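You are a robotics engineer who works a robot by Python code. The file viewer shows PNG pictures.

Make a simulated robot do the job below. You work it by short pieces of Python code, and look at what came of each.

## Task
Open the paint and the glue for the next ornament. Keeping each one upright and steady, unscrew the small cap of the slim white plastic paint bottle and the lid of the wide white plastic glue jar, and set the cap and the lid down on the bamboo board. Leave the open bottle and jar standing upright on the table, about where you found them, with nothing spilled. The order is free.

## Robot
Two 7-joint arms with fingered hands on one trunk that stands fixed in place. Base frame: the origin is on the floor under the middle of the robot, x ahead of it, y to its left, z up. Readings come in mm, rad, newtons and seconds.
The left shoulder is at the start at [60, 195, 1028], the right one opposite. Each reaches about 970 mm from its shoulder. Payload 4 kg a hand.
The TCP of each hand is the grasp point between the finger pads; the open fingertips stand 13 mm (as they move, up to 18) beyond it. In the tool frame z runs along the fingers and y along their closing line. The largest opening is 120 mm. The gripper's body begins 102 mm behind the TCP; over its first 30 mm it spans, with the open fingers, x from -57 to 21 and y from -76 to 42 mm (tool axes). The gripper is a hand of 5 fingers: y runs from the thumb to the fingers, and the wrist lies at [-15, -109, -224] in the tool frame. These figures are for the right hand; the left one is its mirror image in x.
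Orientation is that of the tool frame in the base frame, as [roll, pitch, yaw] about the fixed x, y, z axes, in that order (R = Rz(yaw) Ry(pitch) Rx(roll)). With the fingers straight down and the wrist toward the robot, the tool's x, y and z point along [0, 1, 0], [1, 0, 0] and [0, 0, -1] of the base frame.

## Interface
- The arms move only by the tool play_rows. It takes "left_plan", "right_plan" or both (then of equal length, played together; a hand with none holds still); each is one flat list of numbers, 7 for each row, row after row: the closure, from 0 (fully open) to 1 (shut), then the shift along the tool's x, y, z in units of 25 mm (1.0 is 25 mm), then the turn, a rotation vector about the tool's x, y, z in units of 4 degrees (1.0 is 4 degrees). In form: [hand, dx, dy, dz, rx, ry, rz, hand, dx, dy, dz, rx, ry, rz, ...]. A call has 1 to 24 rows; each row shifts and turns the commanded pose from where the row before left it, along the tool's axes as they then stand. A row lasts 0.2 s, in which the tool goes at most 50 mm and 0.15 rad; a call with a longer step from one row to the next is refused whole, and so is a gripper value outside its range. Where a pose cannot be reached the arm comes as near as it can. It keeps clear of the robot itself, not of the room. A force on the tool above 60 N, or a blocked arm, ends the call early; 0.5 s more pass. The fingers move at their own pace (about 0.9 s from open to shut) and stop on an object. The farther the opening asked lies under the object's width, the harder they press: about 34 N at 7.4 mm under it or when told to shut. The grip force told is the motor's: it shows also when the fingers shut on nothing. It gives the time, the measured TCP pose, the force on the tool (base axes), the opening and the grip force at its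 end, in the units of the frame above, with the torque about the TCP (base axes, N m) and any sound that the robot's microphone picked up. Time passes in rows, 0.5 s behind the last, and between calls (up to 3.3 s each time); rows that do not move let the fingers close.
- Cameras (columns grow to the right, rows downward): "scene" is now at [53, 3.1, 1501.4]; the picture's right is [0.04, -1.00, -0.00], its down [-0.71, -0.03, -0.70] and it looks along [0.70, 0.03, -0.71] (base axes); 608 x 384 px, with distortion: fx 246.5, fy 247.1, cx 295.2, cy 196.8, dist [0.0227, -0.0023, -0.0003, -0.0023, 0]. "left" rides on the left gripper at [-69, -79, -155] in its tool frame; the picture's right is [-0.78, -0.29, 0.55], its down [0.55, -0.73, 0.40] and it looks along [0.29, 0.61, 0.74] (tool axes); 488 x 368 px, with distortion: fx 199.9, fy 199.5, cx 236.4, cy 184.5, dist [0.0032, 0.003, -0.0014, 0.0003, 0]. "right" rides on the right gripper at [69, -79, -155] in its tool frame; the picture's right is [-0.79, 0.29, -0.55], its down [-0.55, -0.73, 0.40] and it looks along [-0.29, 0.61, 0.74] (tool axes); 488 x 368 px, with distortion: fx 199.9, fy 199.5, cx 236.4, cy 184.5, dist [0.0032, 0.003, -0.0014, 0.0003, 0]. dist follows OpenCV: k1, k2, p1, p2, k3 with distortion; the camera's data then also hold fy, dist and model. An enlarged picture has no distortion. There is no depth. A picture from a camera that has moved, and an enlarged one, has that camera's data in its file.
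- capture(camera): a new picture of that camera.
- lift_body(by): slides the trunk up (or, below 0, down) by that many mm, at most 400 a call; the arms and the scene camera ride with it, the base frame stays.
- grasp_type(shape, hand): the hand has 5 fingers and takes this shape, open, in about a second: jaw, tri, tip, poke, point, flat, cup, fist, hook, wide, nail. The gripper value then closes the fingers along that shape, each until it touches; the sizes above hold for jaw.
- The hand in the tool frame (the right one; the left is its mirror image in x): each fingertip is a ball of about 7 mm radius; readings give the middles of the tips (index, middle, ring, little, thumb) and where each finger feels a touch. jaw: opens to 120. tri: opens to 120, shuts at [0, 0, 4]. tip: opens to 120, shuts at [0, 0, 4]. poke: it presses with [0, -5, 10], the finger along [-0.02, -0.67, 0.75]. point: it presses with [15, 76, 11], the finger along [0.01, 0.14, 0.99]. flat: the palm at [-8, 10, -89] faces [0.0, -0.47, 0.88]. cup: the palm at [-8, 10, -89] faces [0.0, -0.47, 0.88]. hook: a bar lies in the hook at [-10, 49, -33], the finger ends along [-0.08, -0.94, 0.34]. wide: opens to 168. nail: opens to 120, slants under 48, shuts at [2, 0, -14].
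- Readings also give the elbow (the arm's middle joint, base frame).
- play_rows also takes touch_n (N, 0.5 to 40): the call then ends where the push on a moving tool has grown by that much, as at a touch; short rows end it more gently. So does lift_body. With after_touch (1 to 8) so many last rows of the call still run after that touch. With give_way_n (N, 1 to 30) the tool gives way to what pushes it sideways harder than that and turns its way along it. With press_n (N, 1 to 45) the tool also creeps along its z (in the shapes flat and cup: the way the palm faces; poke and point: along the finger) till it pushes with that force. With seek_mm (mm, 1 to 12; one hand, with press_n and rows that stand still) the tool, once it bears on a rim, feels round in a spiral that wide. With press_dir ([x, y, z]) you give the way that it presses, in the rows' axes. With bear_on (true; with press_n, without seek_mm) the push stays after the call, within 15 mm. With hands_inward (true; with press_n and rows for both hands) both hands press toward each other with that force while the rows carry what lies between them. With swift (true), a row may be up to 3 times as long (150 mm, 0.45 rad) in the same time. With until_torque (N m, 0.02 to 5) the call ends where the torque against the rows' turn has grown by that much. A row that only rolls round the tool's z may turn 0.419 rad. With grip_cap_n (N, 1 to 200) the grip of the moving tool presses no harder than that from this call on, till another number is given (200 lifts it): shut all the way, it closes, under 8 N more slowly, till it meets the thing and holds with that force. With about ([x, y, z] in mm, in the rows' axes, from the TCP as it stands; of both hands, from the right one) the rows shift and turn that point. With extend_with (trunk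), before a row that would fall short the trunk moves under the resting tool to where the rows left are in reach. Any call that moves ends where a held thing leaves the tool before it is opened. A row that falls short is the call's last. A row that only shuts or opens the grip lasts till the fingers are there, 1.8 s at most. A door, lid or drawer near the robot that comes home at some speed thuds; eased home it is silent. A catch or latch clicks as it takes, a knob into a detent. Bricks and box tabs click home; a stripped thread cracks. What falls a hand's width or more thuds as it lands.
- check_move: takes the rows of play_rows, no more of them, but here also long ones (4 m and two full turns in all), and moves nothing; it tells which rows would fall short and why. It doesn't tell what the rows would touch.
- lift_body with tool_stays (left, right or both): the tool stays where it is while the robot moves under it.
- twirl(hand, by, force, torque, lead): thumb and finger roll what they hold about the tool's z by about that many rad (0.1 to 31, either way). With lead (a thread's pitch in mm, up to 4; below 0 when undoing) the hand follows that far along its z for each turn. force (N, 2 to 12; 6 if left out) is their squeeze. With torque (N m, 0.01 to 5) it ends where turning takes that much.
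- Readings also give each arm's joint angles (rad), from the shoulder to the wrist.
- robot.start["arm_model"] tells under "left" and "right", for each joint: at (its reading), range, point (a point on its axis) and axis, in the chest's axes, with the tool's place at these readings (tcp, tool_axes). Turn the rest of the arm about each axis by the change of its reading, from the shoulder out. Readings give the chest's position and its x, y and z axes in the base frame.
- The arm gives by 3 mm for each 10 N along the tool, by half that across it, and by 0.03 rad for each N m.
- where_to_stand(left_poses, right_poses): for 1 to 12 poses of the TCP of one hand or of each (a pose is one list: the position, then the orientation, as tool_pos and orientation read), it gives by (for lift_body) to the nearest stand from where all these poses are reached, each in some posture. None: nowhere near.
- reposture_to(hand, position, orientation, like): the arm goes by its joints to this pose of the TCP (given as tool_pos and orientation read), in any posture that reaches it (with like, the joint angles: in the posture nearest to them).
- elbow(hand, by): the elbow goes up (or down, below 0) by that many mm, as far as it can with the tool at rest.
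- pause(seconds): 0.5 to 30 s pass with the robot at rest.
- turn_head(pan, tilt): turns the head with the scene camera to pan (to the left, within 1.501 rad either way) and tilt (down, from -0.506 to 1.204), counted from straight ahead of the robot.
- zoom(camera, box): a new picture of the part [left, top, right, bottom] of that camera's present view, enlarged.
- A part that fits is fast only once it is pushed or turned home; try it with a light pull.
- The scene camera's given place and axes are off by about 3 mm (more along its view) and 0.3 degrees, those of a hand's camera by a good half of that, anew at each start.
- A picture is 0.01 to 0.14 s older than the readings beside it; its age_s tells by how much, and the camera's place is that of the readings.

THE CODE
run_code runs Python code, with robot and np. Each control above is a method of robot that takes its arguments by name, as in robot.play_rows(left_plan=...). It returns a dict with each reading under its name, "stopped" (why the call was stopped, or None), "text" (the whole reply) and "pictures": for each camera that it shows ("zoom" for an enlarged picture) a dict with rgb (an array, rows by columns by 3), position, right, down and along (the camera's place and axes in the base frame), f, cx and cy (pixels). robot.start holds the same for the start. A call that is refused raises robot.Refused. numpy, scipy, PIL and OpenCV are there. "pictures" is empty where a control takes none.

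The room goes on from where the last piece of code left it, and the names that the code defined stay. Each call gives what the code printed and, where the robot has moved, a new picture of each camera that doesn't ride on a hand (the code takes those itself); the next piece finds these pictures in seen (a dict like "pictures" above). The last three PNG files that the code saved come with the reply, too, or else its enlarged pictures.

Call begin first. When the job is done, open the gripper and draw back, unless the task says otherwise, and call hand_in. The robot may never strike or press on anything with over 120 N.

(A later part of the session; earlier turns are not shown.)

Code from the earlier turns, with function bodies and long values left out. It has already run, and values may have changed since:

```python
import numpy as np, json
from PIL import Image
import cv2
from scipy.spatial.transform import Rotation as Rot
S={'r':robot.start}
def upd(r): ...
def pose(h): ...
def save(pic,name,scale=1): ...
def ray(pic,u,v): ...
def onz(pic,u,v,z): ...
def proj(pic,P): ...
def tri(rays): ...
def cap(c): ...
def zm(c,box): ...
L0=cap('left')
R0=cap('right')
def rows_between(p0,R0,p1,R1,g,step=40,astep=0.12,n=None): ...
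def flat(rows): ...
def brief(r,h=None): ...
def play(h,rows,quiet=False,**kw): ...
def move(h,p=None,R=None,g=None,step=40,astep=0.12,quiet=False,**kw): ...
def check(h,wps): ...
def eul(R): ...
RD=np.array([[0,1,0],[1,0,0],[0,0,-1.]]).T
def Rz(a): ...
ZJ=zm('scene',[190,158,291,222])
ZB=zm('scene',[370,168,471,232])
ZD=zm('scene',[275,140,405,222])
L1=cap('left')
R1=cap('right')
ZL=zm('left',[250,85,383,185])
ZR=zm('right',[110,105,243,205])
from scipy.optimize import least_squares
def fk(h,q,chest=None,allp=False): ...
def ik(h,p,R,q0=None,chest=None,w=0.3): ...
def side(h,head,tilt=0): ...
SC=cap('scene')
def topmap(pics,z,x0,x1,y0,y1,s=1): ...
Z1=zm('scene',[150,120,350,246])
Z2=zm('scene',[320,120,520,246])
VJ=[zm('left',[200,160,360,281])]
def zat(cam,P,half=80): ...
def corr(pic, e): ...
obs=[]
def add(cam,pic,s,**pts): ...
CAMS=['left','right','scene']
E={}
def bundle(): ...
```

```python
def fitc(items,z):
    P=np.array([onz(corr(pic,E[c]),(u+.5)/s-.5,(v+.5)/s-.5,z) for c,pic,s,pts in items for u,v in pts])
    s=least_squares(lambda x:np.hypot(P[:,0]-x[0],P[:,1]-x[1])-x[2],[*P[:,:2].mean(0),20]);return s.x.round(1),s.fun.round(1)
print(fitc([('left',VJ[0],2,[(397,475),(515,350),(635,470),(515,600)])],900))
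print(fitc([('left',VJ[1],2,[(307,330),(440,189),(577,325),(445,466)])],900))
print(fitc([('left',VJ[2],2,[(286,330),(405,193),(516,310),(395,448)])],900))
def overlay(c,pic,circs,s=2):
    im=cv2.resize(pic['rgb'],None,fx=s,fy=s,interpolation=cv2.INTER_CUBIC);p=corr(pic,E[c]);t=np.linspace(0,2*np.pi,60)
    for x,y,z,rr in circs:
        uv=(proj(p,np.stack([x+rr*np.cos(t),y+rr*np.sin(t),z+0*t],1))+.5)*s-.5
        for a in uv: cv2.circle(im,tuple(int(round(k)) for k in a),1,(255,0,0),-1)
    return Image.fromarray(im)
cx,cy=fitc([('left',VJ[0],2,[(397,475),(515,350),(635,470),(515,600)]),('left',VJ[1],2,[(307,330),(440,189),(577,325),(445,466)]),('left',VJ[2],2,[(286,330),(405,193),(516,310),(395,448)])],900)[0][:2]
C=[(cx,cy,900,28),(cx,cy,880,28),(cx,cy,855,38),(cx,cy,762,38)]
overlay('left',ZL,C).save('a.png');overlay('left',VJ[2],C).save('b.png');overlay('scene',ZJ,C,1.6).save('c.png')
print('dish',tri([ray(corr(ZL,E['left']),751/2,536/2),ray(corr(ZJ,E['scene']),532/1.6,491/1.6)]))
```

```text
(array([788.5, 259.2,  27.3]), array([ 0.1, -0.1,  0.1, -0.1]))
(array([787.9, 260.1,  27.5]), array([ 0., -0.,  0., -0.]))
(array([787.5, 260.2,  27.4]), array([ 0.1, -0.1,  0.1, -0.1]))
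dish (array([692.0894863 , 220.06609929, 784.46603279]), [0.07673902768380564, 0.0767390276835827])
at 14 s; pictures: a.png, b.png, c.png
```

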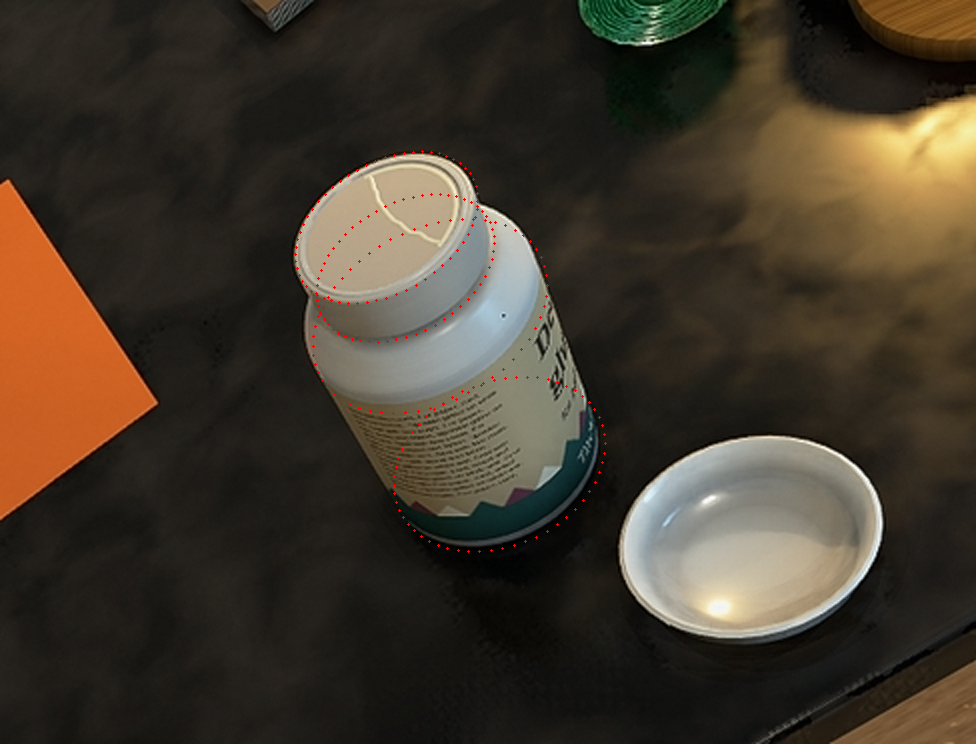

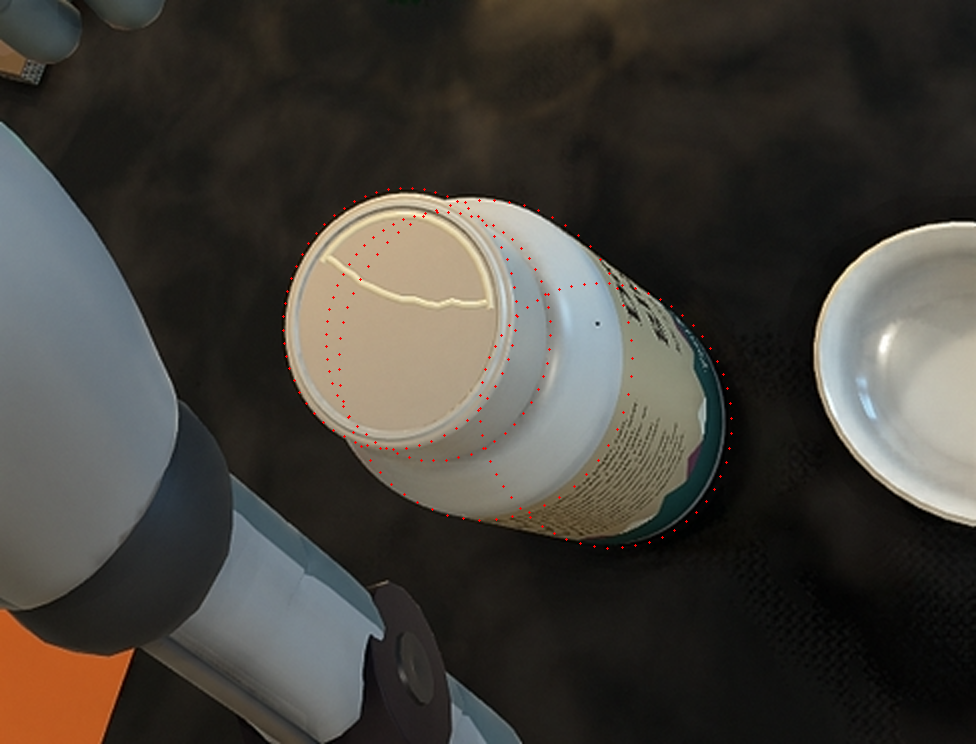

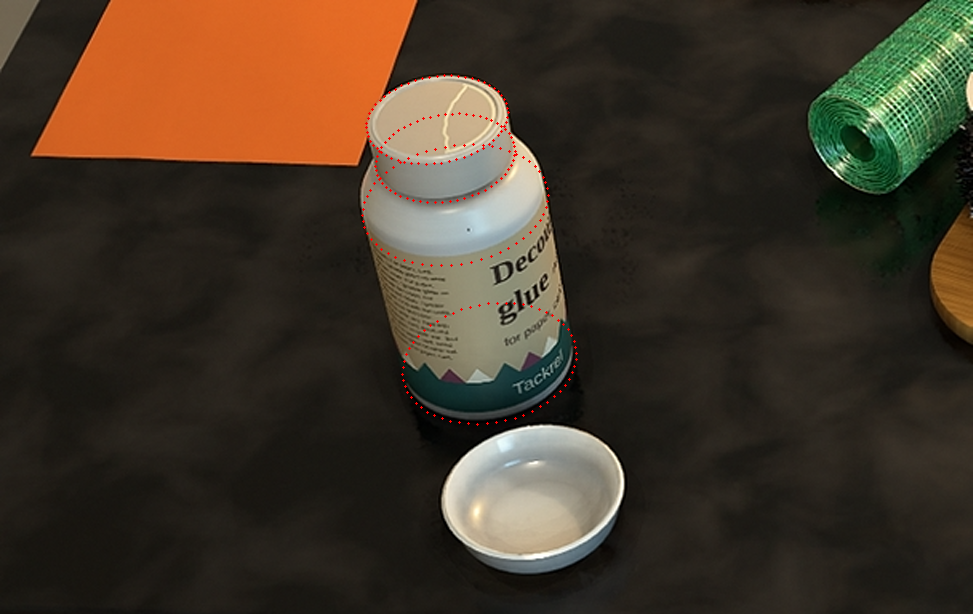

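```python
JAR=np.array([788,259.8])
r=move('left',[700,330,1050],RD)
r=move('right',[680,-430,1000],Rz(35)@RD)
VB=[zat('right',[690,-430,850],70)];save(VB[-1],'a.png',2)
r=move('right',[680,-430,1000],Rz(-25)@RD)
VB.append(zat('right',[690,-430,850],70));save(VB[-1],'b.png',2)
r=move('right',[680,-430,1000],Rz(-80)@RD)
VB.append(zat('right',[690,-430,850],70));save(VB[-1],'c.png',2)
```

```text
left pos [699.8, 331.0, 1049.4] ori [-3.14, -0.003, 1.57] F [-0.5, -0.8, 0.2] T [-0.02, -0.01, 0.04] w 119.5 gf 0.1
  t 16.2 stopped None ["left joints allow a turn about the tool's z of: [1.222, -1.92]"]
right pos [677.4, -427.8, 1002.4] ori [3.14, 0.002, 2.185] F [0.9, 0.4, -0.1] T [0.01, 0.01, -0.01] w 119.7 gf 0.0
  t 18.2 stopped None ["right joints allow a turn about the tool's z of: [2.793, -0.524]"]
right pos [682.8, -430.6, 999.3] ori [-3.141, -0.005, 1.133] F [0.4, -1.1, 0.0] T [0.0, 0.0, 0.01] w 119.7 gf 0.1
  t 20.6 stopped None ["right joints allow a turn about the tool's z of: [1.745, -1.571]"]
right pos [678.6, -429.7, 999.9] ori [3.137, 0.001, 0.173] F [0.1, 0.4, 0.2] T [0.04, -0.04, -0.01] w 119.7 gf 0.1
  t 23.4 stopped None ["right joints allow a turn about the tool's z of: [0.698, -2.443]"]
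at 23 s; pictures: scene, a.png, b.png, c.png
```

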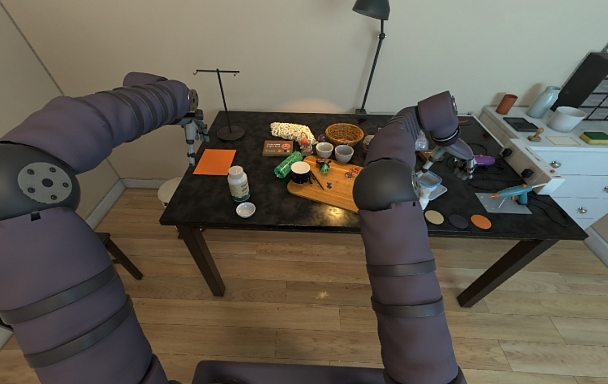

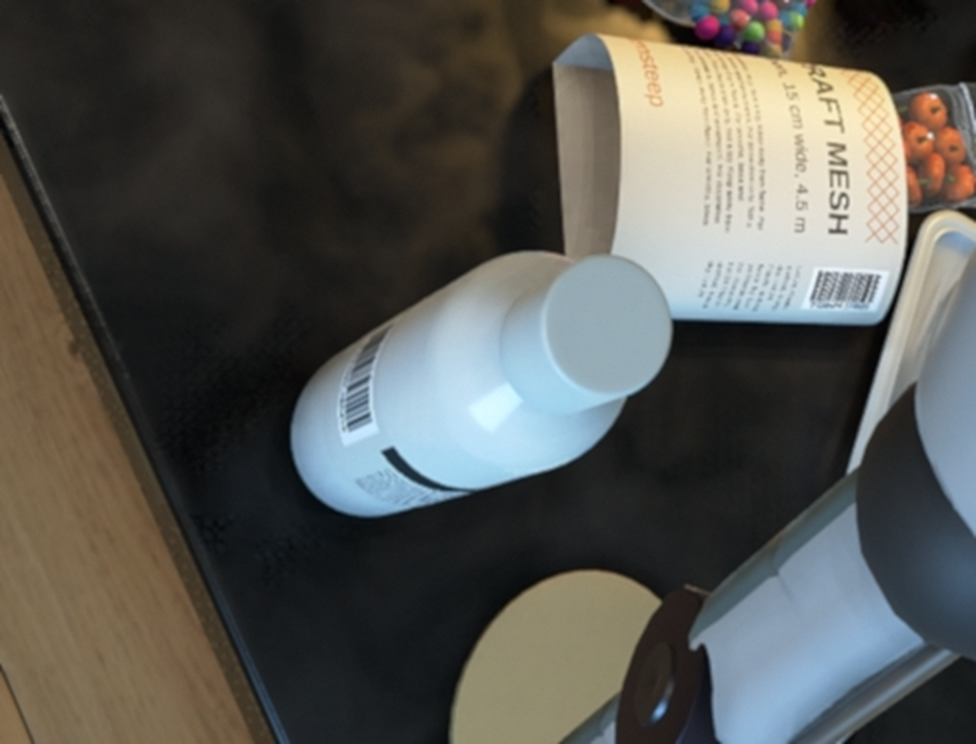

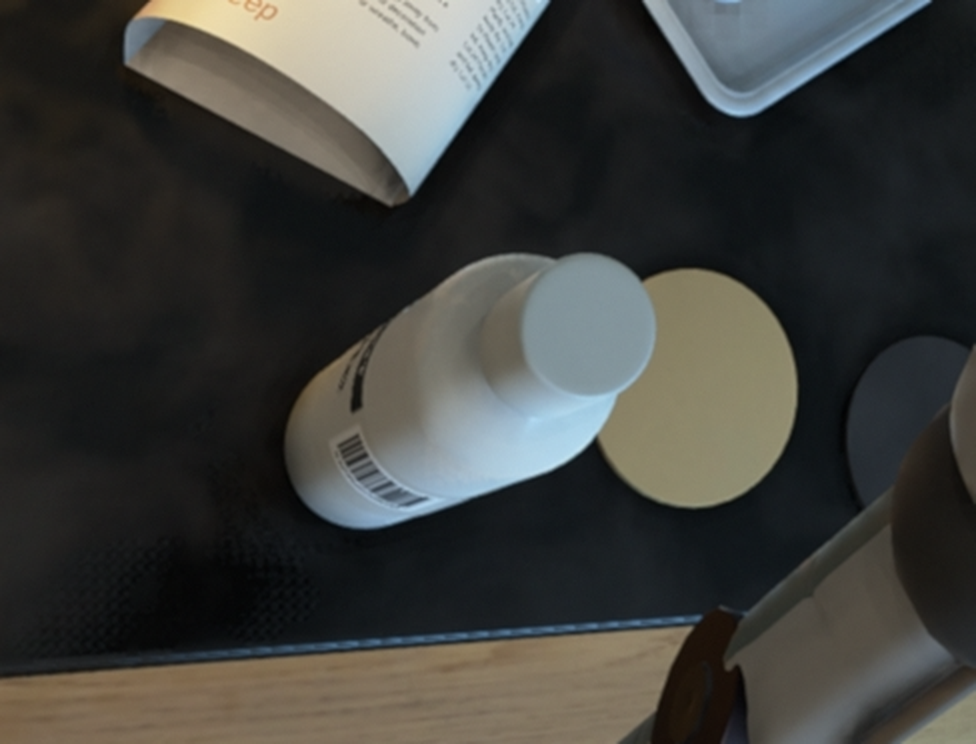

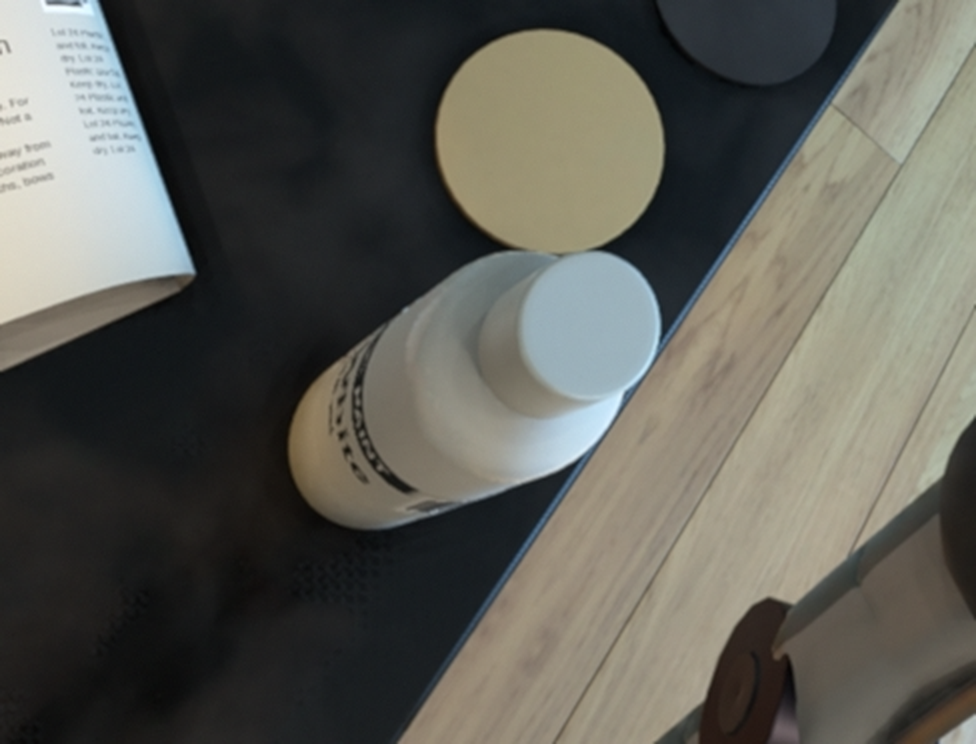

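```python
add('right',VB[0],2,cap=(607,325));add('right',VB[1],2,cap=(589,324),disc=(694,386));add('right',VB[2],2,cap=(590,325),disc=(551,138))
PT=bundle()
cx,cy,cz=PT['cap']
C=[(cx,cy,cz,13.5),(cx,cy,cz-22,13.5),(cx,cy,cz-40,23),(cx,cy,762,23)]
overlay('right',ZR,C).save('a.png');overlay('right',VB[1],C).save('b.png');overlay('scene',ZB,C,1.6).save('c.png')
print('sleeve top',tri([ray(corr(ZR,E['right']),352/2,200/2),ray(corr(VB[0],E['right']),592/2,35/2)]))
for u,v in [(124,62),(393,205)]: print(onz(corr(VB[1],E['right']),u/2,v/2,760))
print('edge',onz(corr(VB[1],E['right']),300/2,652/2,760))
```

```text
left [-0.11 -0.05  0.27] [1.6 0.7 1.5]
right [ 0.23  0.13 -0.02] [-0.6  0.3 -1.4]
scene [0.26 0.26 0.04] [ 0.8 -3.9 -1.8]
A [809.2 252.8 900.4]
B [766.9 251.7 900.1]
cap [ 690.5 -429.3  908.1]
cat [ 856.7 -116.2  772.1]
disc [ 705.6 -520.7  758.8]
dot [755.9 245.7 869.7]
paper [920.2 349.8 760.5]
res [0.9 1.3 0.6 0.7 1.2 1.2 0.7 0.  0.9 0.  0.6 0.2 0.5 0.4 0.5 1.4 0.7 0.7
 0.2 0.9 1.  0.3 0.  0.8 1.  0.1 0.4 0.3 0.6 0.4 0.2 1.2 0.1 0.3 0.1 0.4
 0.4 0.4 0.7 0.8 0.1 0.1 0.  0.7 0.6 0.1 0.  0.7 0.1 0.1 0.1 0.6 0.  0.7
 1.8 1.3 1.2 1.6 1.  1.9 0.5 1.  0.5 1.6]
sleeve top (array([ 793.31669271, -357.03132706,  774.58379908]), [0.732757290359635, 0.7327572903597501])
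[ 783.08196527 -356.25397926  760.        ]
[ 751.09280735 -427.97485972  760.        ]
edge [ 640.57366726 -416.04459023  760.        ]
at 23 s; pictures: a.png, b.png, c.png
```

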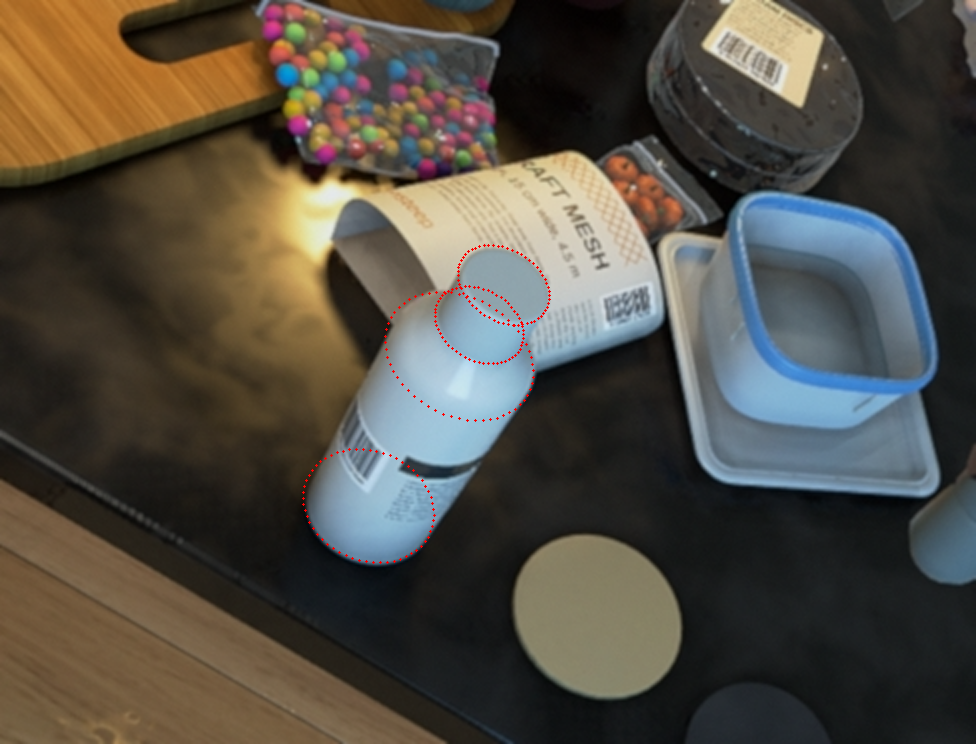

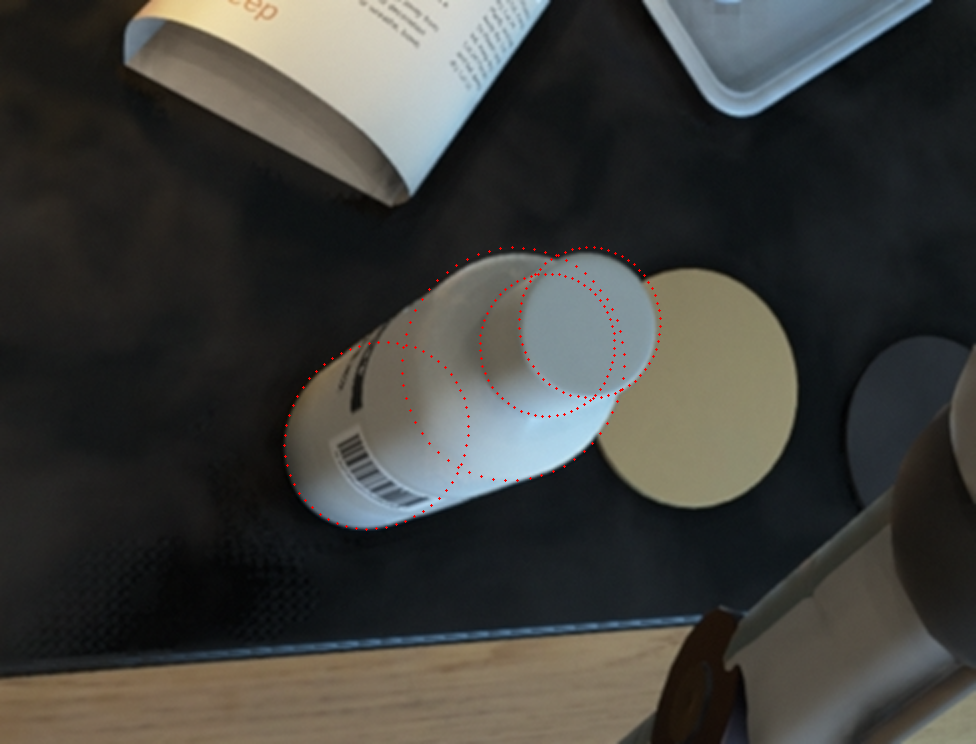

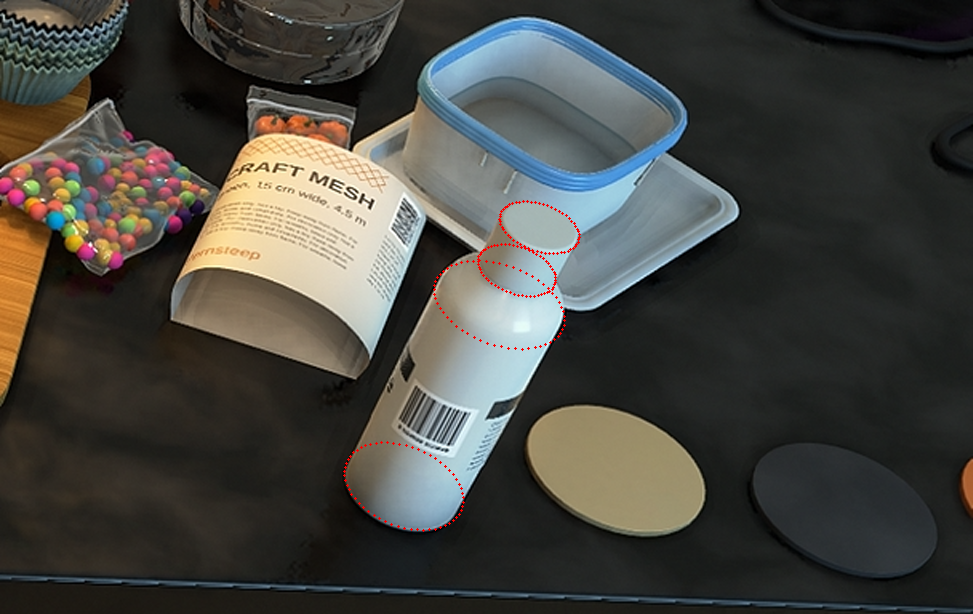

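```python
BOT=np.array([690.3,-429.3])
ch=np.array(S['r']['chest position']);print(ch)
for dz in [0,-60,-120]:
  for head in [-55,-70,-85]:
    for tilt in [0,15]:
        q,e=ik('left',np.r_[BOT,845],side('left',head,tilt),chest=ch+[0,0,dz]);pts=fk('left',q,ch+[0,0,dz],True)[2]
        print('L',dz,head,tilt,q.round(2),round(e,1),pts[3].round(),pts[5].round())
for dz in [0,-60,-120]:
  for head in [60,75,90]:
    for tilt in [0,15]:
        q,e=ik('right',np.r_[JAR,842],side('right',head,tilt),chest=ch+[0,0,dz]);pts=fk('right',q,ch+[0,0,dz],True)[2]
        print('R',dz,head,tilt,q.round(2),round(e,1),pts[3].round(),pts[5].round())
print(robot.where_to_stand(left_poses=[[*BOT,845]+eul(side('left',-70,0))],right_poses=[[*BOT,903]+eul(Rz(a)@RD) for a in (-80,0,40)]+[[780,-210,790]+eul(Rz(0)@RD)])['text'])
print(robot.where_to_stand(right_poses=[[*JAR,842]+eul(side('right',80,0))],left_poses=[[*JAR,895]+eul(Rz(a)@RD) for a in (-40,0,60)]+[[800,-110,790]+eul(Rz(-20)@RD)])['text'])
```

```text
[1.8000e+00 6.0000e-01 1.0264e+03]
L 0 -55 0 [-0.6   1.75  0.62  0.77  0.24 -1.01  0.5 ] 0.0 [ 331.  -33. 1013.] [ 473. -308.  830.]
L 0 -55 15 [-0.62  1.62  0.55  0.79  0.63 -0.88  0.15] 0.0 [ 333.  -29. 1055.] [ 475. -311.  888.]
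L 0 -70 0 [-0.45  1.68  0.63  0.94 -0.04 -0.81  0.65] 0.0 [ 363.   11. 1023.] [ 512. -256.  830.]
L 0 -70 15 [-0.56  1.53  0.43  0.92  0.46 -0.62  0.34] 0.0 [ 350.   -2. 1077.] [ 513. -260.  888.]
L 0 -85 0 [-0.29  1.71  0.77  0.96 -0.48 -0.55  0.82] 0.0 [ 383.   52. 1000.] [ 563. -216.  830.]
L 0 -85 15 [-0.44  1.54  0.53  0.94  0.03 -0.37  0.53] 0.0 [ 372.   31. 1065.] [ 563. -220.  888.]
L -60 -55 0 [-0.61  1.6   0.58  0.87  0.36 -1.01  0.47] 0.0 [ 336.  -24. 1002.] [ 473. -308.  830.]
L -60 -55 15 [-0.64  1.5   0.52  0.85  0.75 -0.88  0.09] 0.0 [ 333.  -20. 1037.] [ 475. -311.  888.]
L -60 -70 0 [-0.48  1.54  0.59  1.02  0.1  -0.8   0.62] 0.0 [ 364.   18. 1012.] [ 512. -256.  830.]
L -60 -70 15 [-0.61  1.41  0.38  0.96  0.61 -0.58  0.28] 0.0 [ 342.    3. 1061.] [ 513. -260.  888.]
L -60 -85 0 [-0.31  1.57  0.76  1.04 -0.32 -0.53  0.75] 0.0 [388.  62. 987.] [ 563. -216.  830.]
L -60 -85 15 [-0.5   1.41  0.43  0.98  0.18 -0.33  0.53] 0.0 [ 362.   30. 1053.] [ 563. -220.  888.]
L -120 -55 0 [-0.64  1.48  0.54  0.92  0.48 -0.99  0.41] 0.0 [333. -17. 985.] [ 473. -308.  830.]
L -120 -55 15 [-0.65  1.4   0.52  0.86  0.86 -0.86 -0.01] 0.0 [ 329.  -11. 1012.] [ 475. -311.  888.]
L -120 -70 0 [-0.52  1.41  0.55  1.06  0.23 -0.76  0.58] 0.0 [357.  23. 996.] [ 512. -256.  830.]
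L -120 -70 15 [-0.64  1.3   0.33  0.96  0.79 -0.52  0.16] 0.0 [ 332.   10. 1037.] [ 513. -260.  888.]
L -120 -85 0 [-0.35  1.44  0.72  1.08 -0.17 -0.49  0.71] 0.0 [384.  66. 972.] [ 563. -216.  830.]
L -120 -85 15 [-0.59  1.3   0.3   0.98  0.32 -0.25  0.55] 0.0 [ 343.   25. 1034.] [ 563. -220.  888.]
R 0 60 0 [-0.87  1.7  -0.66  1.01  0.54 -0.76  1.63] 0.0 [ 302.   65. 1043.] [582. 120. 827.]
R 0 60 15 [-0.92  1.59 -0.69  1.1   0.51 -0.5   1.49] 0.0 [ 292.   68. 1086.] [584. 124. 885.]
R 0 75 0 [-0.65  1.6  -0.45  1.04 -0.08 -0.87  1.79] 0.0 [ 350.    9. 1053.] [625.  72. 827.]
R 0 75 15 [-0.65  1.44 -0.35  1.15 -0.17 -0.62  1.59] 0.0 [ 350.   -7. 1106.] [626.  75. 885.]
R 0 90 0 [-0.18  1.63  0.1   0.5   1.74  0.66 -0.77] 0.0 [ 403. -111.  995.] [679.  36. 827.]
R 0 90 15 [-0.28  1.48 -0.03  0.64  1.6   0.5  -0.68] 0.0 [ 401. -101. 1054.] [679.  40. 885.]
R -60 60 0 [-0.91  1.56 -0.66  1.12  0.49 -0.72  1.64] 0.0 [ 294.   65. 1032.] [582. 120. 827.]
R -60 60 15 [-0.96  1.46 -0.69  1.17  0.48 -0.44  1.48] 0.0 [ 283.   62. 1070.] [584. 124. 885.]
R -60 75 0 [-0.67  1.45 -0.4   1.16 -0.13 -0.84  1.76] 0.0 [ 3.470e+02 -1.000e+00  1.047e+03] [625.  72. 827.]
R -60 75 15 [-0.66  1.31 -0.31  1.22 -0.19 -0.55  1.55] 0.0 [ 344.  -21. 1091.] [626.  75. 885.]
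R -60 90 0 [-0.28  1.47 -0.14  0.67  1.97  0.7  -0.76] 0.0 [ 402. -105.  998.] [679.  36. 827.]
R -60 90 15 [-0.35  1.36 -0.12  0.73  1.63  0.5  -0.59] 0.0 [ 393.  -98. 1043.] [679.  40. 885.]
R -120 60 0 [-0.95  1.44 -0.67  1.19  0.46 -0.67  1.63] 0.0 [ 284.   58. 1016.] [582. 120. 827.]
R -120 60 15 [-0.99  1.36 -0.71  1.2   0.46 -0.37  1.46] 0.0 [ 272.   54. 1047.] [584. 124. 885.]
R -120 75 0 [-0.69  1.31 -0.36  1.23 -0.16 -0.77  1.74] 0.0 [ 339.  -15. 1032.] [625.  72. 827.]
R -120 75 15 [-0.95  1.49 -1.27  1.09  2.55  0.65 -0.29] 0.0 [ 293.   51. 1014.] [626.  75. 885.]
R -120 90 0 [-0.38  1.35 -0.29  0.76  2.06  0.72 -0.67] 0.0 [391. -94. 988.] [679.  36. 827.]
R -120 90 15 [-0.35  1.25 -0.01  0.77  1.4   0.43 -0.44] 0.0 [ 385. -108. 1018.] [679.  40. 885.]
solution.py:74: UserWarning: Gimbal lock detected. Setting third angle to zero since it is not possible to uniquely determine all angles.
by: -100.0
by: None
at 23 s; pictures: scene
```

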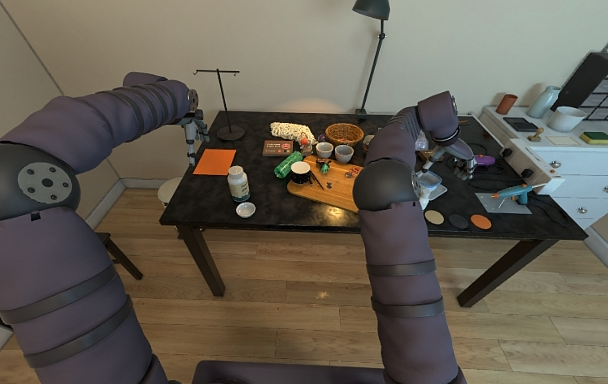

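```python
import warnings;warnings.filterwarnings('ignore')
for head in [40,50,60,70,80]:
    print('R hold',head,[robot.where_to_stand(right_poses=[[*JAR,842]+eul(side('right',head,t))])['text'] for t in (1,15)])
for head in [-50,-60,-70,-80]:
    print('L hold',head,[robot.where_to_stand(left_poses=[[*BOT,845]+eul(side('left',head,t))])['text'] for t in (1,15)])
for a in [-40,0,60]:
    print('L top',a,robot.where_to_stand(left_poses=[[*JAR,895]+eul(Rz(a)@RD)])['text'])
for p in [(800,-110),(810,-70),(780,-160)]:
    print('L place',p,[robot.where_to_stand(left_poses=[[*p,790]+eul(Rz(a)@RD)])['text'] for a in (-40,-20,0)])
```

```text
R hold 40 ['by: -200.0', 'by: -100.0']
R hold 50 ['by: -200.0', 'by: -100.0']
R hold 60 ['by: -200.0', 'by: -100.0']
R hold 70 ['by: -200.0', 'by: -100.0']
R hold 80 ['by: -200.0', 'by: -100.0']
L hold -50 ['by: -200.0', 'by: -100.0']
L hold -60 ['by: -200.0', 'by: -100.0']
L hold -70 ['by: -200.0', 'by: -100.0']
L hold -80 ['by: -200.0', 'by: -100.0']
L top -40 by: 100.0
L top 0 by: 100.0
L top 60 by: 100.0
L place (800, -110) ['by: None', 'by: None', 'by: None']
L place (810, -70) ['by: None', 'by: 0.0', 'by: None']
L place (780, -160) ['by: None', 'by: None', 'by: None']
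at 23 s; pictures: scene
```

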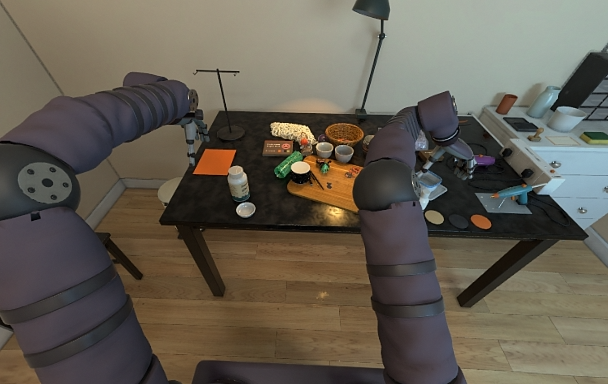

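```python
Image.fromarray(topmap([corr(p,E['scene']) for p in [SC,Z1,Z2,ZD]],772,650,1000,-400,150,2)).save('a.png')
for p in [(800,-40),(800,-70),(790,-110),(780,-130),(770,-160)]:
    print(p,[round(ik('left',np.array([*p,787.]),Rz(a)@RD,q0=[-.5,1.2,0,.7,0,.4,0])[1],1) for a in (-40,-20,0)],ik('left',np.array([*p,787.]),Rz(-20)@RD,q0=[-.5,1.2,0,.7,0,.4,0])[0].round(2))
print(check('left',[([790,0,900],Rz(-20)@RD),([790,-110,900],Rz(-20)@RD),([790,-110,787],Rz(-20)@RD)]))
print(check('left',[([*JAR,895],RD),([*JAR,895],Rz(-40)@RD),([*JAR,895],Rz(60)@RD)]))
```

```text
(800, -40) [np.float64(0.0), np.float64(0.0), np.float64(0.0)] [-0.49  1.28 -0.32  0.94 -0.08  0.43  0.08]
(800, -70) [np.float64(0.0), np.float64(0.0), np.float64(0.0)] [-0.52  1.33 -0.33  0.87 -0.1   0.46  0.14]
(790, -110) [np.float64(0.0), np.float64(0.0), np.float64(0.0)] [-0.58  1.37 -0.35  0.83 -0.11  0.48  0.22]
(780, -130) [np.float64(0.0), np.float64(0.0), np.float64(0.0)] [-0.62  1.38 -0.37  0.84 -0.1   0.48  0.26]
(770, -160) [np.float64(0.0), np.float64(0.0), np.float64(0.0)] [-0.67  1.42 -0.39  0.81 -0.11  0.5   0.32]
every row is in reach
left fingertips at the last pose, as now bent (base frame): [[853.0, -140.0, 781.0], [859.0, -124.0, 781.0], [865.0, -108.0, 786.0], [871.0, -94.0, 804.0], [729.0, -88.0, 784.0]]
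every row is in reach
left fingertips at the last pose, as now bent (base frame): [[827.0, 314.0, 890.0], [812.0, 322.0, 890.0], [798.0, 331.0, 895.0], [786.0, 340.0, 913.0], [755.0, 200.0, 892.0]]
at 23 s; pictures: scene, a.png
```

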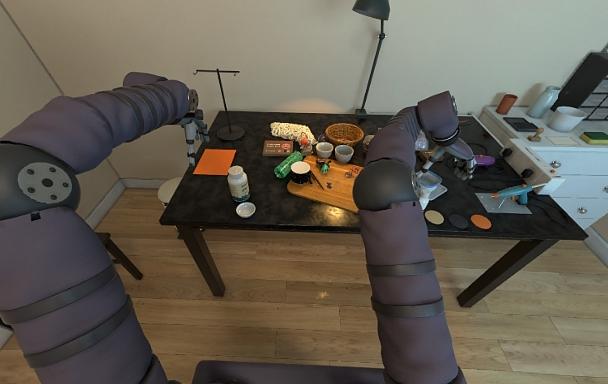

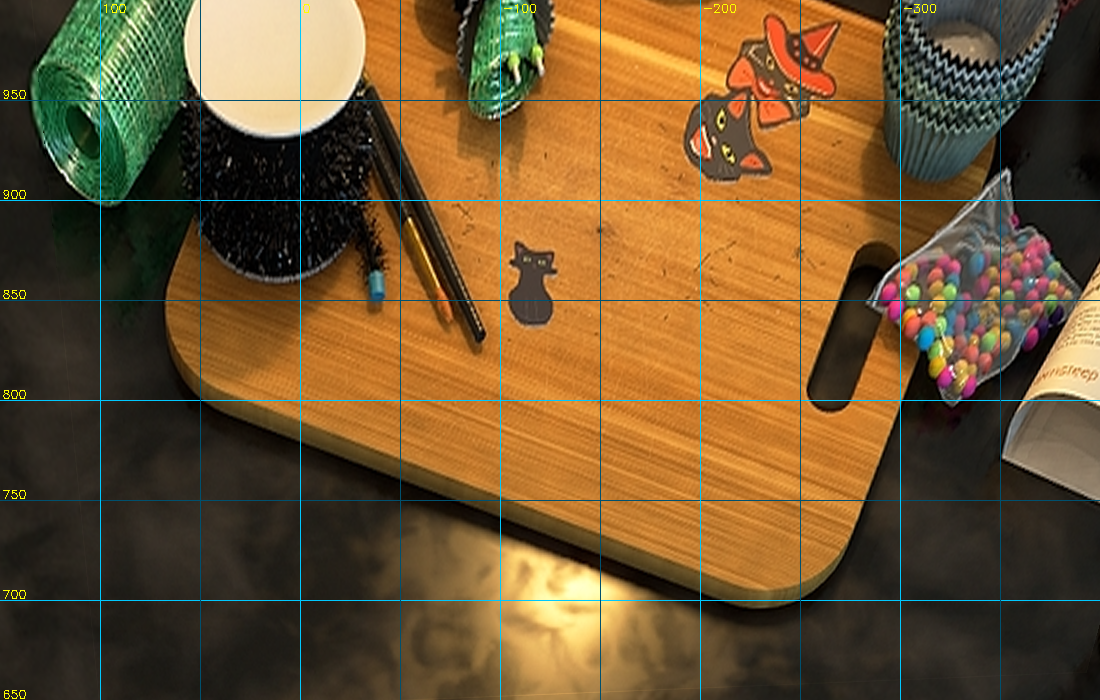

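```python
r=move('right',[680,-440,1020],Rz(0)@RD)
r=upd(robot.grasp_type(shape='tri',hand='right'));print(r['right_fingertips'],r['right_grip_width'])
for g in [0.35,0.54,0.65,0.78]:
    r=play('right',[[g,0,0,0,0,0,0]],quiet=True);print(g,r['right_fingertips'],r['right_grip_width'])
for g in [0.2,0.38,0.62,0.3]:
    r=play('left',[[g,0,0,0,0,0,0]],quiet=True);print(g,r['left_fingertips'],r['left_grip_width'])
print(r['text'])
Rh=side('left',-70,5)
print(check('left',[([600,100,1030],RD),([620,-200,980],Rh),(np.r_[BOT,848]-110*Rh[:,2],Rh),([*BOT,848],Rh)]))
```

```text
right pos [678.8, -441.8, 1023.6] ori [3.141, -0.002, 1.567] F [0.0, -0.4, 0.3] T [-0.01, -0.05, 0.01] w 119.7 gf 0.0
  t 26.3 stopped None ["right joints allow a turn about the tool's z of: [2.094, -1.047]"]
[[9.2, 66.8, 4.1], [-9.4, 66.8, 5.5], [-23.5, -11.3, -61.6], [-37.3, -12.5, -67.7], [-0.4, -67.0, 1.1]] 120.2
0.35 [[7.6, 45.8, 5.0], [-9.7, 46.1, 4.8], [-24.1, -9.4, -64.3], [-36.9, -10.6, -73.1], [0.2, -46.4, 4.0]] 77.4
0.54 [[9.8, 33.9, 5.6], [-9.2, 34.9, 5.0], [-23.7, -10.6, -65.9], [-37.3, -9.2, -73.2], [-0.5, -35.6, 4.5]] 55.4
0.65 [[8.3, 26.5, 5.2], [-8.9, 27.5, 5.4], [-23.7, -10.6, -65.9], [-37.3, -11.7, -71.7], [0.3, -26.9, 3.2]] 38.9
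0.78 [[8.0, 16.1, 4.7], [-9.8, 16.4, 3.0], [-24.1, -10.3, -68.1], [-37.3, -10.2, -74.4], [1.0, -12.0, 1.1]] 21.2
0.2 [[-5.6, 54.9, 5.2], [11.2, 55.4, 5.1], [27.8, 56.2, -0.3], [42.0, 58.0, -15.6], [0.0, -55.5, 4.6]] 96.8
0.38 [[-6.3, 43.9, 5.0], [11.3, 44.8, 4.3], [27.8, 45.0, -0.4], [42.1, 48.2, -14.9], [0.0, -44.1, 3.7]] 73.6
0.62 [[-6.6, 25.5, 4.2], [10.7, 28.5, 4.0], [27.0, 30.8, 0.2], [41.8, 34.1, -14.2], [0.1, -25.4, 2.7]] 41.4
0.3 [[-5.4, 48.9, 4.8], [11.0, 49.3, 5.0], [26.6, 49.9, 1.8], [41.9, 51.5, -15.1], [-0.2, -50.0, 3.3]] 84.6
t: 37.2
left_tool_pos: [700.5, 331.3, 1050.6]
left_orientation: [-3.14, -0.003, 1.568]
left_ft_force: [-0.4, 0.7, -0.3]
left_mean force: [-0.06, -0.07, -0.16]
left_wrist_torque: [0.0, -0.01, 0.0]
left_grip_width: 84.6
left_grip_force: 0.0
left_shape: jaw
left_fingertips: [[-5.4, 48.9, 4.8], [11.0, 49.3, 5.0], [26.6, 49.9, 1.8], [41.9, 51.5, -15.1], [-0.2, -50.0, 3.3]]
left_joint angles: [-0.021, 0.394, -0.023, 1.435, -0.442, 0.682, 0.136]
left_elbow: [230.1, 299.4, 1320.7]
right_tool_pos: [678.8, -442.1, 1023.4]
right_orientation: [-3.14, -0.002, 1.567]
right_ft_force: [0.3, -0.6, -1.1]
right_mean force: [-0.06, -0.52, 0.18]
right_wrist_torque: [0.02, -0.02, -0.01]
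right_grip_width: 25.5
right_grip_force: 0.0
right_shape: tri
right_fingertips: [[9.1, 20.4, 4.7], [-8.2, 19.5, 5.3], [-23.3, -9.8, -65.7], [-36.9, -11.5, -73.3], [-0.7, -21.5, 3.7]]
right_joint angles: [-0.089, 0.471, -0.44, 1.269, 0.101, 0.724, -0.401]
right_elbow: [251.8, -296.0, 1307.1]
left joints allow a turn about the tool's z of: [1.222, -1.92]
trunk travel left (down, up): [-450.0, 140.0]
chest position: [1.6, 0.1, 1026.4]
chest axes: [[1.0, 0.0, -0.0023], [0.0, 1.0, 0.0002], [0.0023, -0.0002, 1.0]]
head pan, tilt: [0.042, 0.792]
every row is in reach
left fingertips at the last pose, as now bent (base frame): [[741.0, -418.0, 851.0], [741.0, -417.0, 834.0], [740.0, -412.0, 818.0], [736.0, -395.0, 805.0], [648.0, -451.0, 845.0]]
at 37 s; pictures: scene
```

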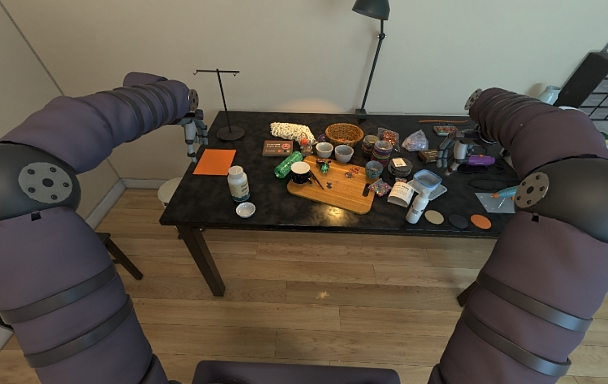

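```python
r=play('right',[[0.5,0,0,0,0,0,0]],quiet=True)
r=move('left',[600,100,1030],RD)
r=move('left',[620,-200,980],Rh)
pre=np.r_[BOT,850]-90*Rh[:,2]
r=move('left',pre+[0,0,40],Rh,step=25)
print(r['left_joint angles'],r['left_elbow'],r['chest position'])
save(cap('left'),'a.png',2)
```

```text
left pos [598.8, 98.0, 1029.5] ori [3.14, -0.008, 1.568] F [-0.5, -0.4, -0.1] T [-0.01, 0.01, 0.0] w 84.9 gf 0.1
  t 40.0 stopped None ["left joints allow a turn about the tool's z of: [2.618, -2.269]"]
left pos [624.6, -200.7, 980.4] ori [-3.092, 1.485, 1.978] F [0.4, -0.1, 0.5] T [-0.03, -0.02, -0.02] w 85.0 gf 0.2
  t 43.5 stopped None ["left joints allow a turn about the tool's z of: [2.094, -3.491]"]
left pos [657.6, -342.8, 897.9] ori [-3.123, 1.485, 1.936] F [-0.3, 0.1, -0.2] T [-0.04, 0.02, 0.01] w 85.0 gf 0.0
  t 45.5 stopped None ["left joints allow a turn about the tool's z of: [4.887, -3.142]"]
[-1.131, 1.431, -0.545, 1.445, 0.398, -0.824, 1.621] [228.6, -93.8, 1151.3] [2.0, -2.3, 1026.6]
at 45 s; pictures: scene, a.png
```

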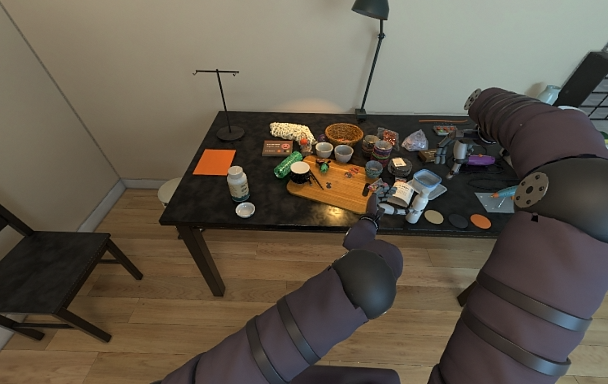

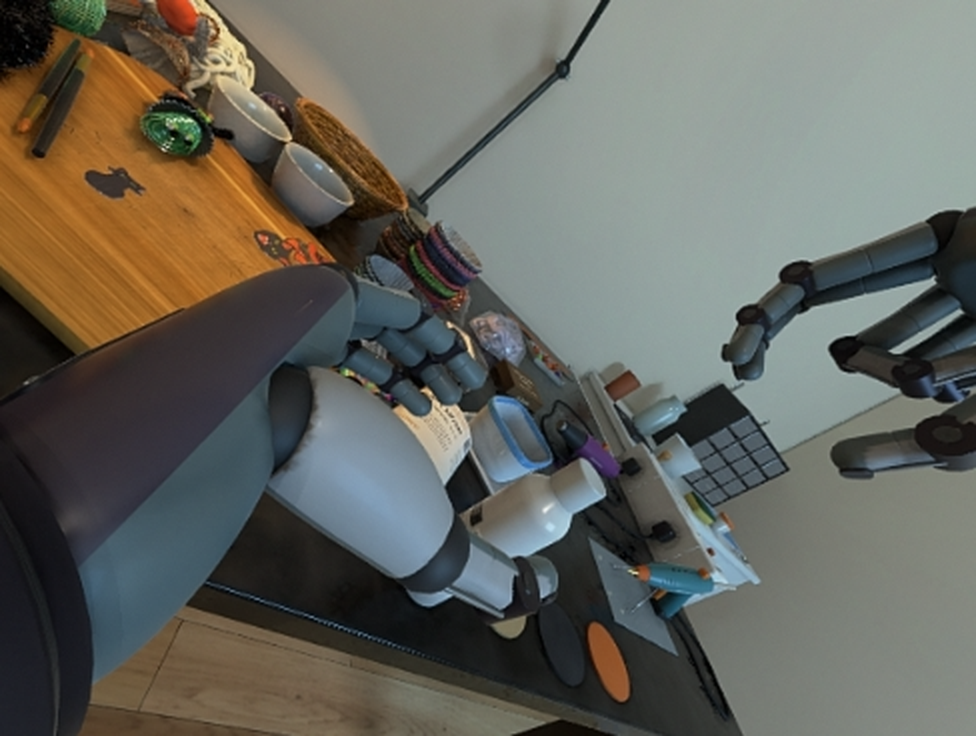

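```python
r=move('left',np.r_[BOT,850]-40*Rh[:,2],Rh,step=8,touch_n=3)
def botC(): return [(*BOT,908,13),(*BOT,886,13),(*BOT,866,22.5),(*BOT,762,22.5)]
ZL2=zat('left',[*BOT,860],90);overlay('left',ZL2,botC()).save('a.png')
save(zm('scene',[345,160,465,236]),'b.png',1.6)
```

```text
left pos [676.6, -393.5, 853.6] ori [3.078, 1.486, 1.853] F [-0.3, 1.4, 0.0] T [-0.01, -0.02, -0.02] w 85.0 gf 0.1
  t 48.7 stopped None ["left joints allow a turn about the tool's z of: [1.571, -2.269]"]
at 49 s; pictures: scene, a.png, b.png
```

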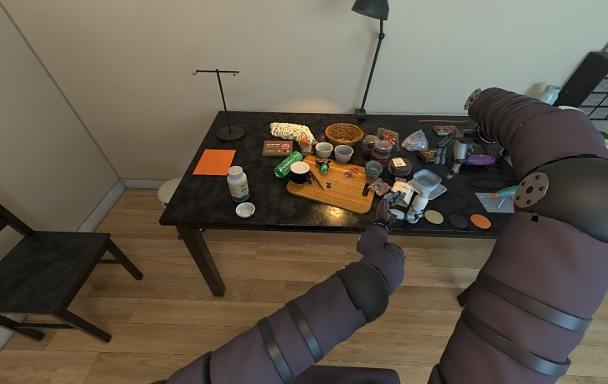

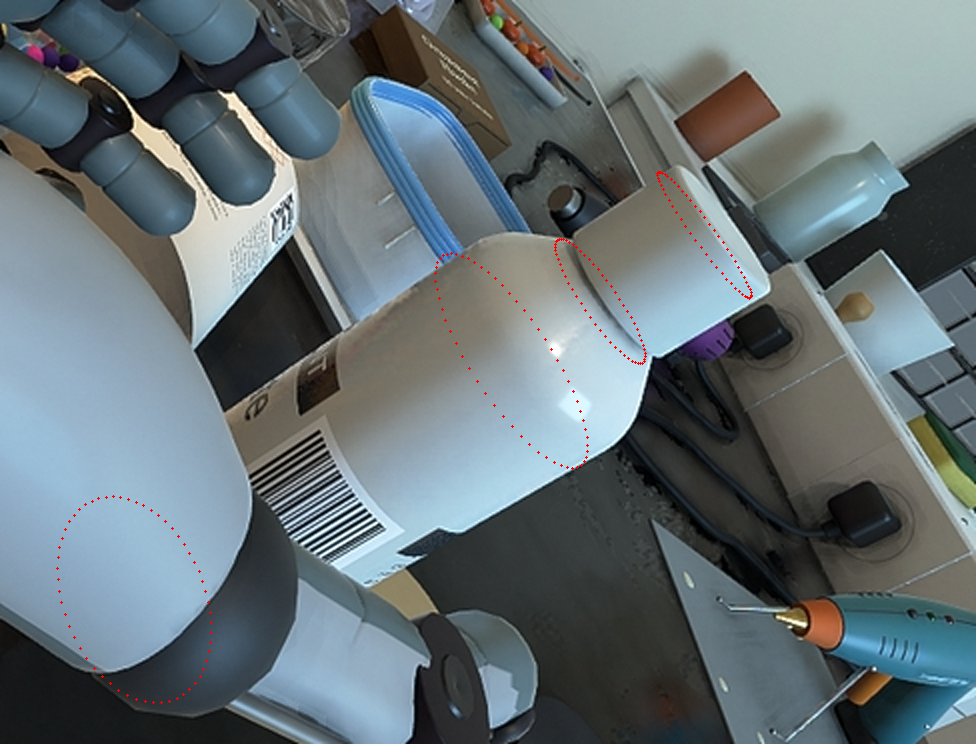

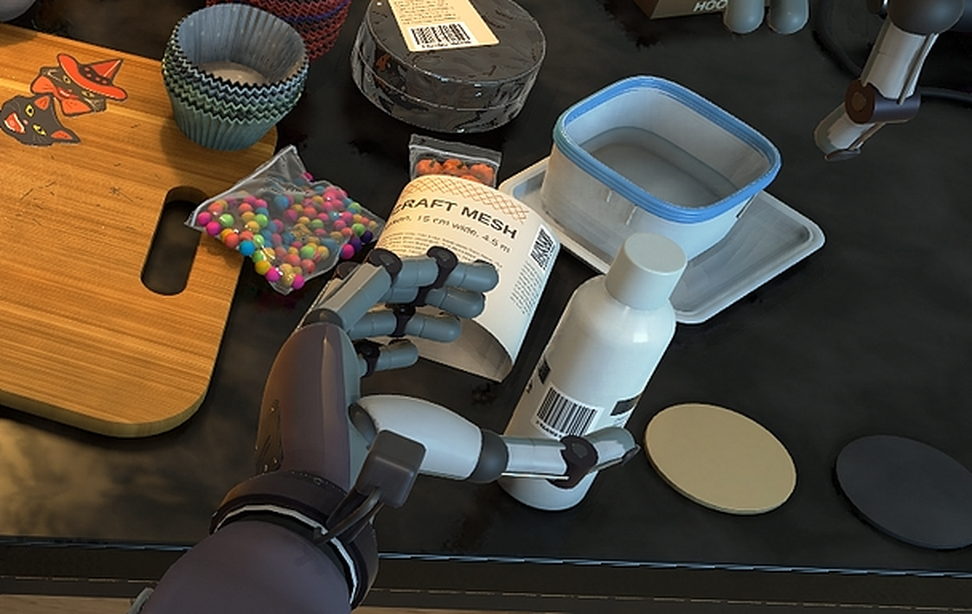

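```python
def settle(h,p,R=None,tol=0.8,n=2,**kw):
    for i in range(n):
        p0,R0=pose(h)
        if np.linalg.norm(p0-p)<tol and (R is None or np.linalg.norm(Rot.from_matrix(R0.T@R).as_rotvec())<.008): break
        r=move(h,p,R,quiet=True,**kw)
        if r['stopped']: break
    return S['r']
tg=np.r_[BOT,846]-1*Rh[:,2]
r=move('left',tg,Rh,step=8,touch_n=3)
r=settle('left',tg,Rh);brief(r,'left')
r=play('left',[[0.5,0,0,0,0,0,0]],quiet=True)
r=play('left',[[1,0,0,0,0,0,0]]+[[1,0,0,0,0,0,0]]*3,grip_cap_n=6);print(r['left_fingertips'])
ZL2=zat('left',[*BOT,860],90);overlay('left',ZL2,botC()).save('a.png')
overlay('scene',zm('scene',[370,168,471,232]),botC(),1.6).save('b.png')
```

```text
left pos [692.1, -429.7, 848.4] ori [-3.078, 1.481, 1.988] F [0.3, -0.6, 0.2] T [0.04, -0.02, 0.01] w 85.0 gf 0.1
  t 51.5 stopped None ["left joints allow a turn about the tool's z of: [0.873, -1.745]"]
left pos [689.8, -427.9, 845.5] ori [3.099, 1.485, 1.874] F [1.0, -0.9, 0.0] T [0.02, 0.0, 0.0] w 85.0 gf 0.0
  t 52.2 stopped None ["left joints allow a turn about the tool's z of: [1.047, -1.745]"]
left pos [690.4, -427.8, 844.2] ori [3.099, 1.485, 1.874] F [-0.6, 0.0, -0.8] T [-0.01, 0.02, 0.0] w 33.7 gf 6.3
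  t 55.6 stopped None ['left_mean force: [0.16, -0.12, 0.23]', 'left_touch: [[-5.8, 14.0, 3.6], [12.2, 15.3, 2.5], [26.7, 14.6, 1.8], -, [-0.9, -27.9, 1.6]]', 'right_mean force: [-0.14, -0.09, 0.02]', "left joints allow a turn about the tool's z of: [1.047, -1.745]"]
[[-5.4, 19.5, 5.3], [11.1, 20.4, 4.5], [27.1, 20.1, 0.8], [42.0, 16.5, -14.9], [-0.9, -34.2, 3.5]]
at 56 s; pictures: scene, a.png, b.png
```

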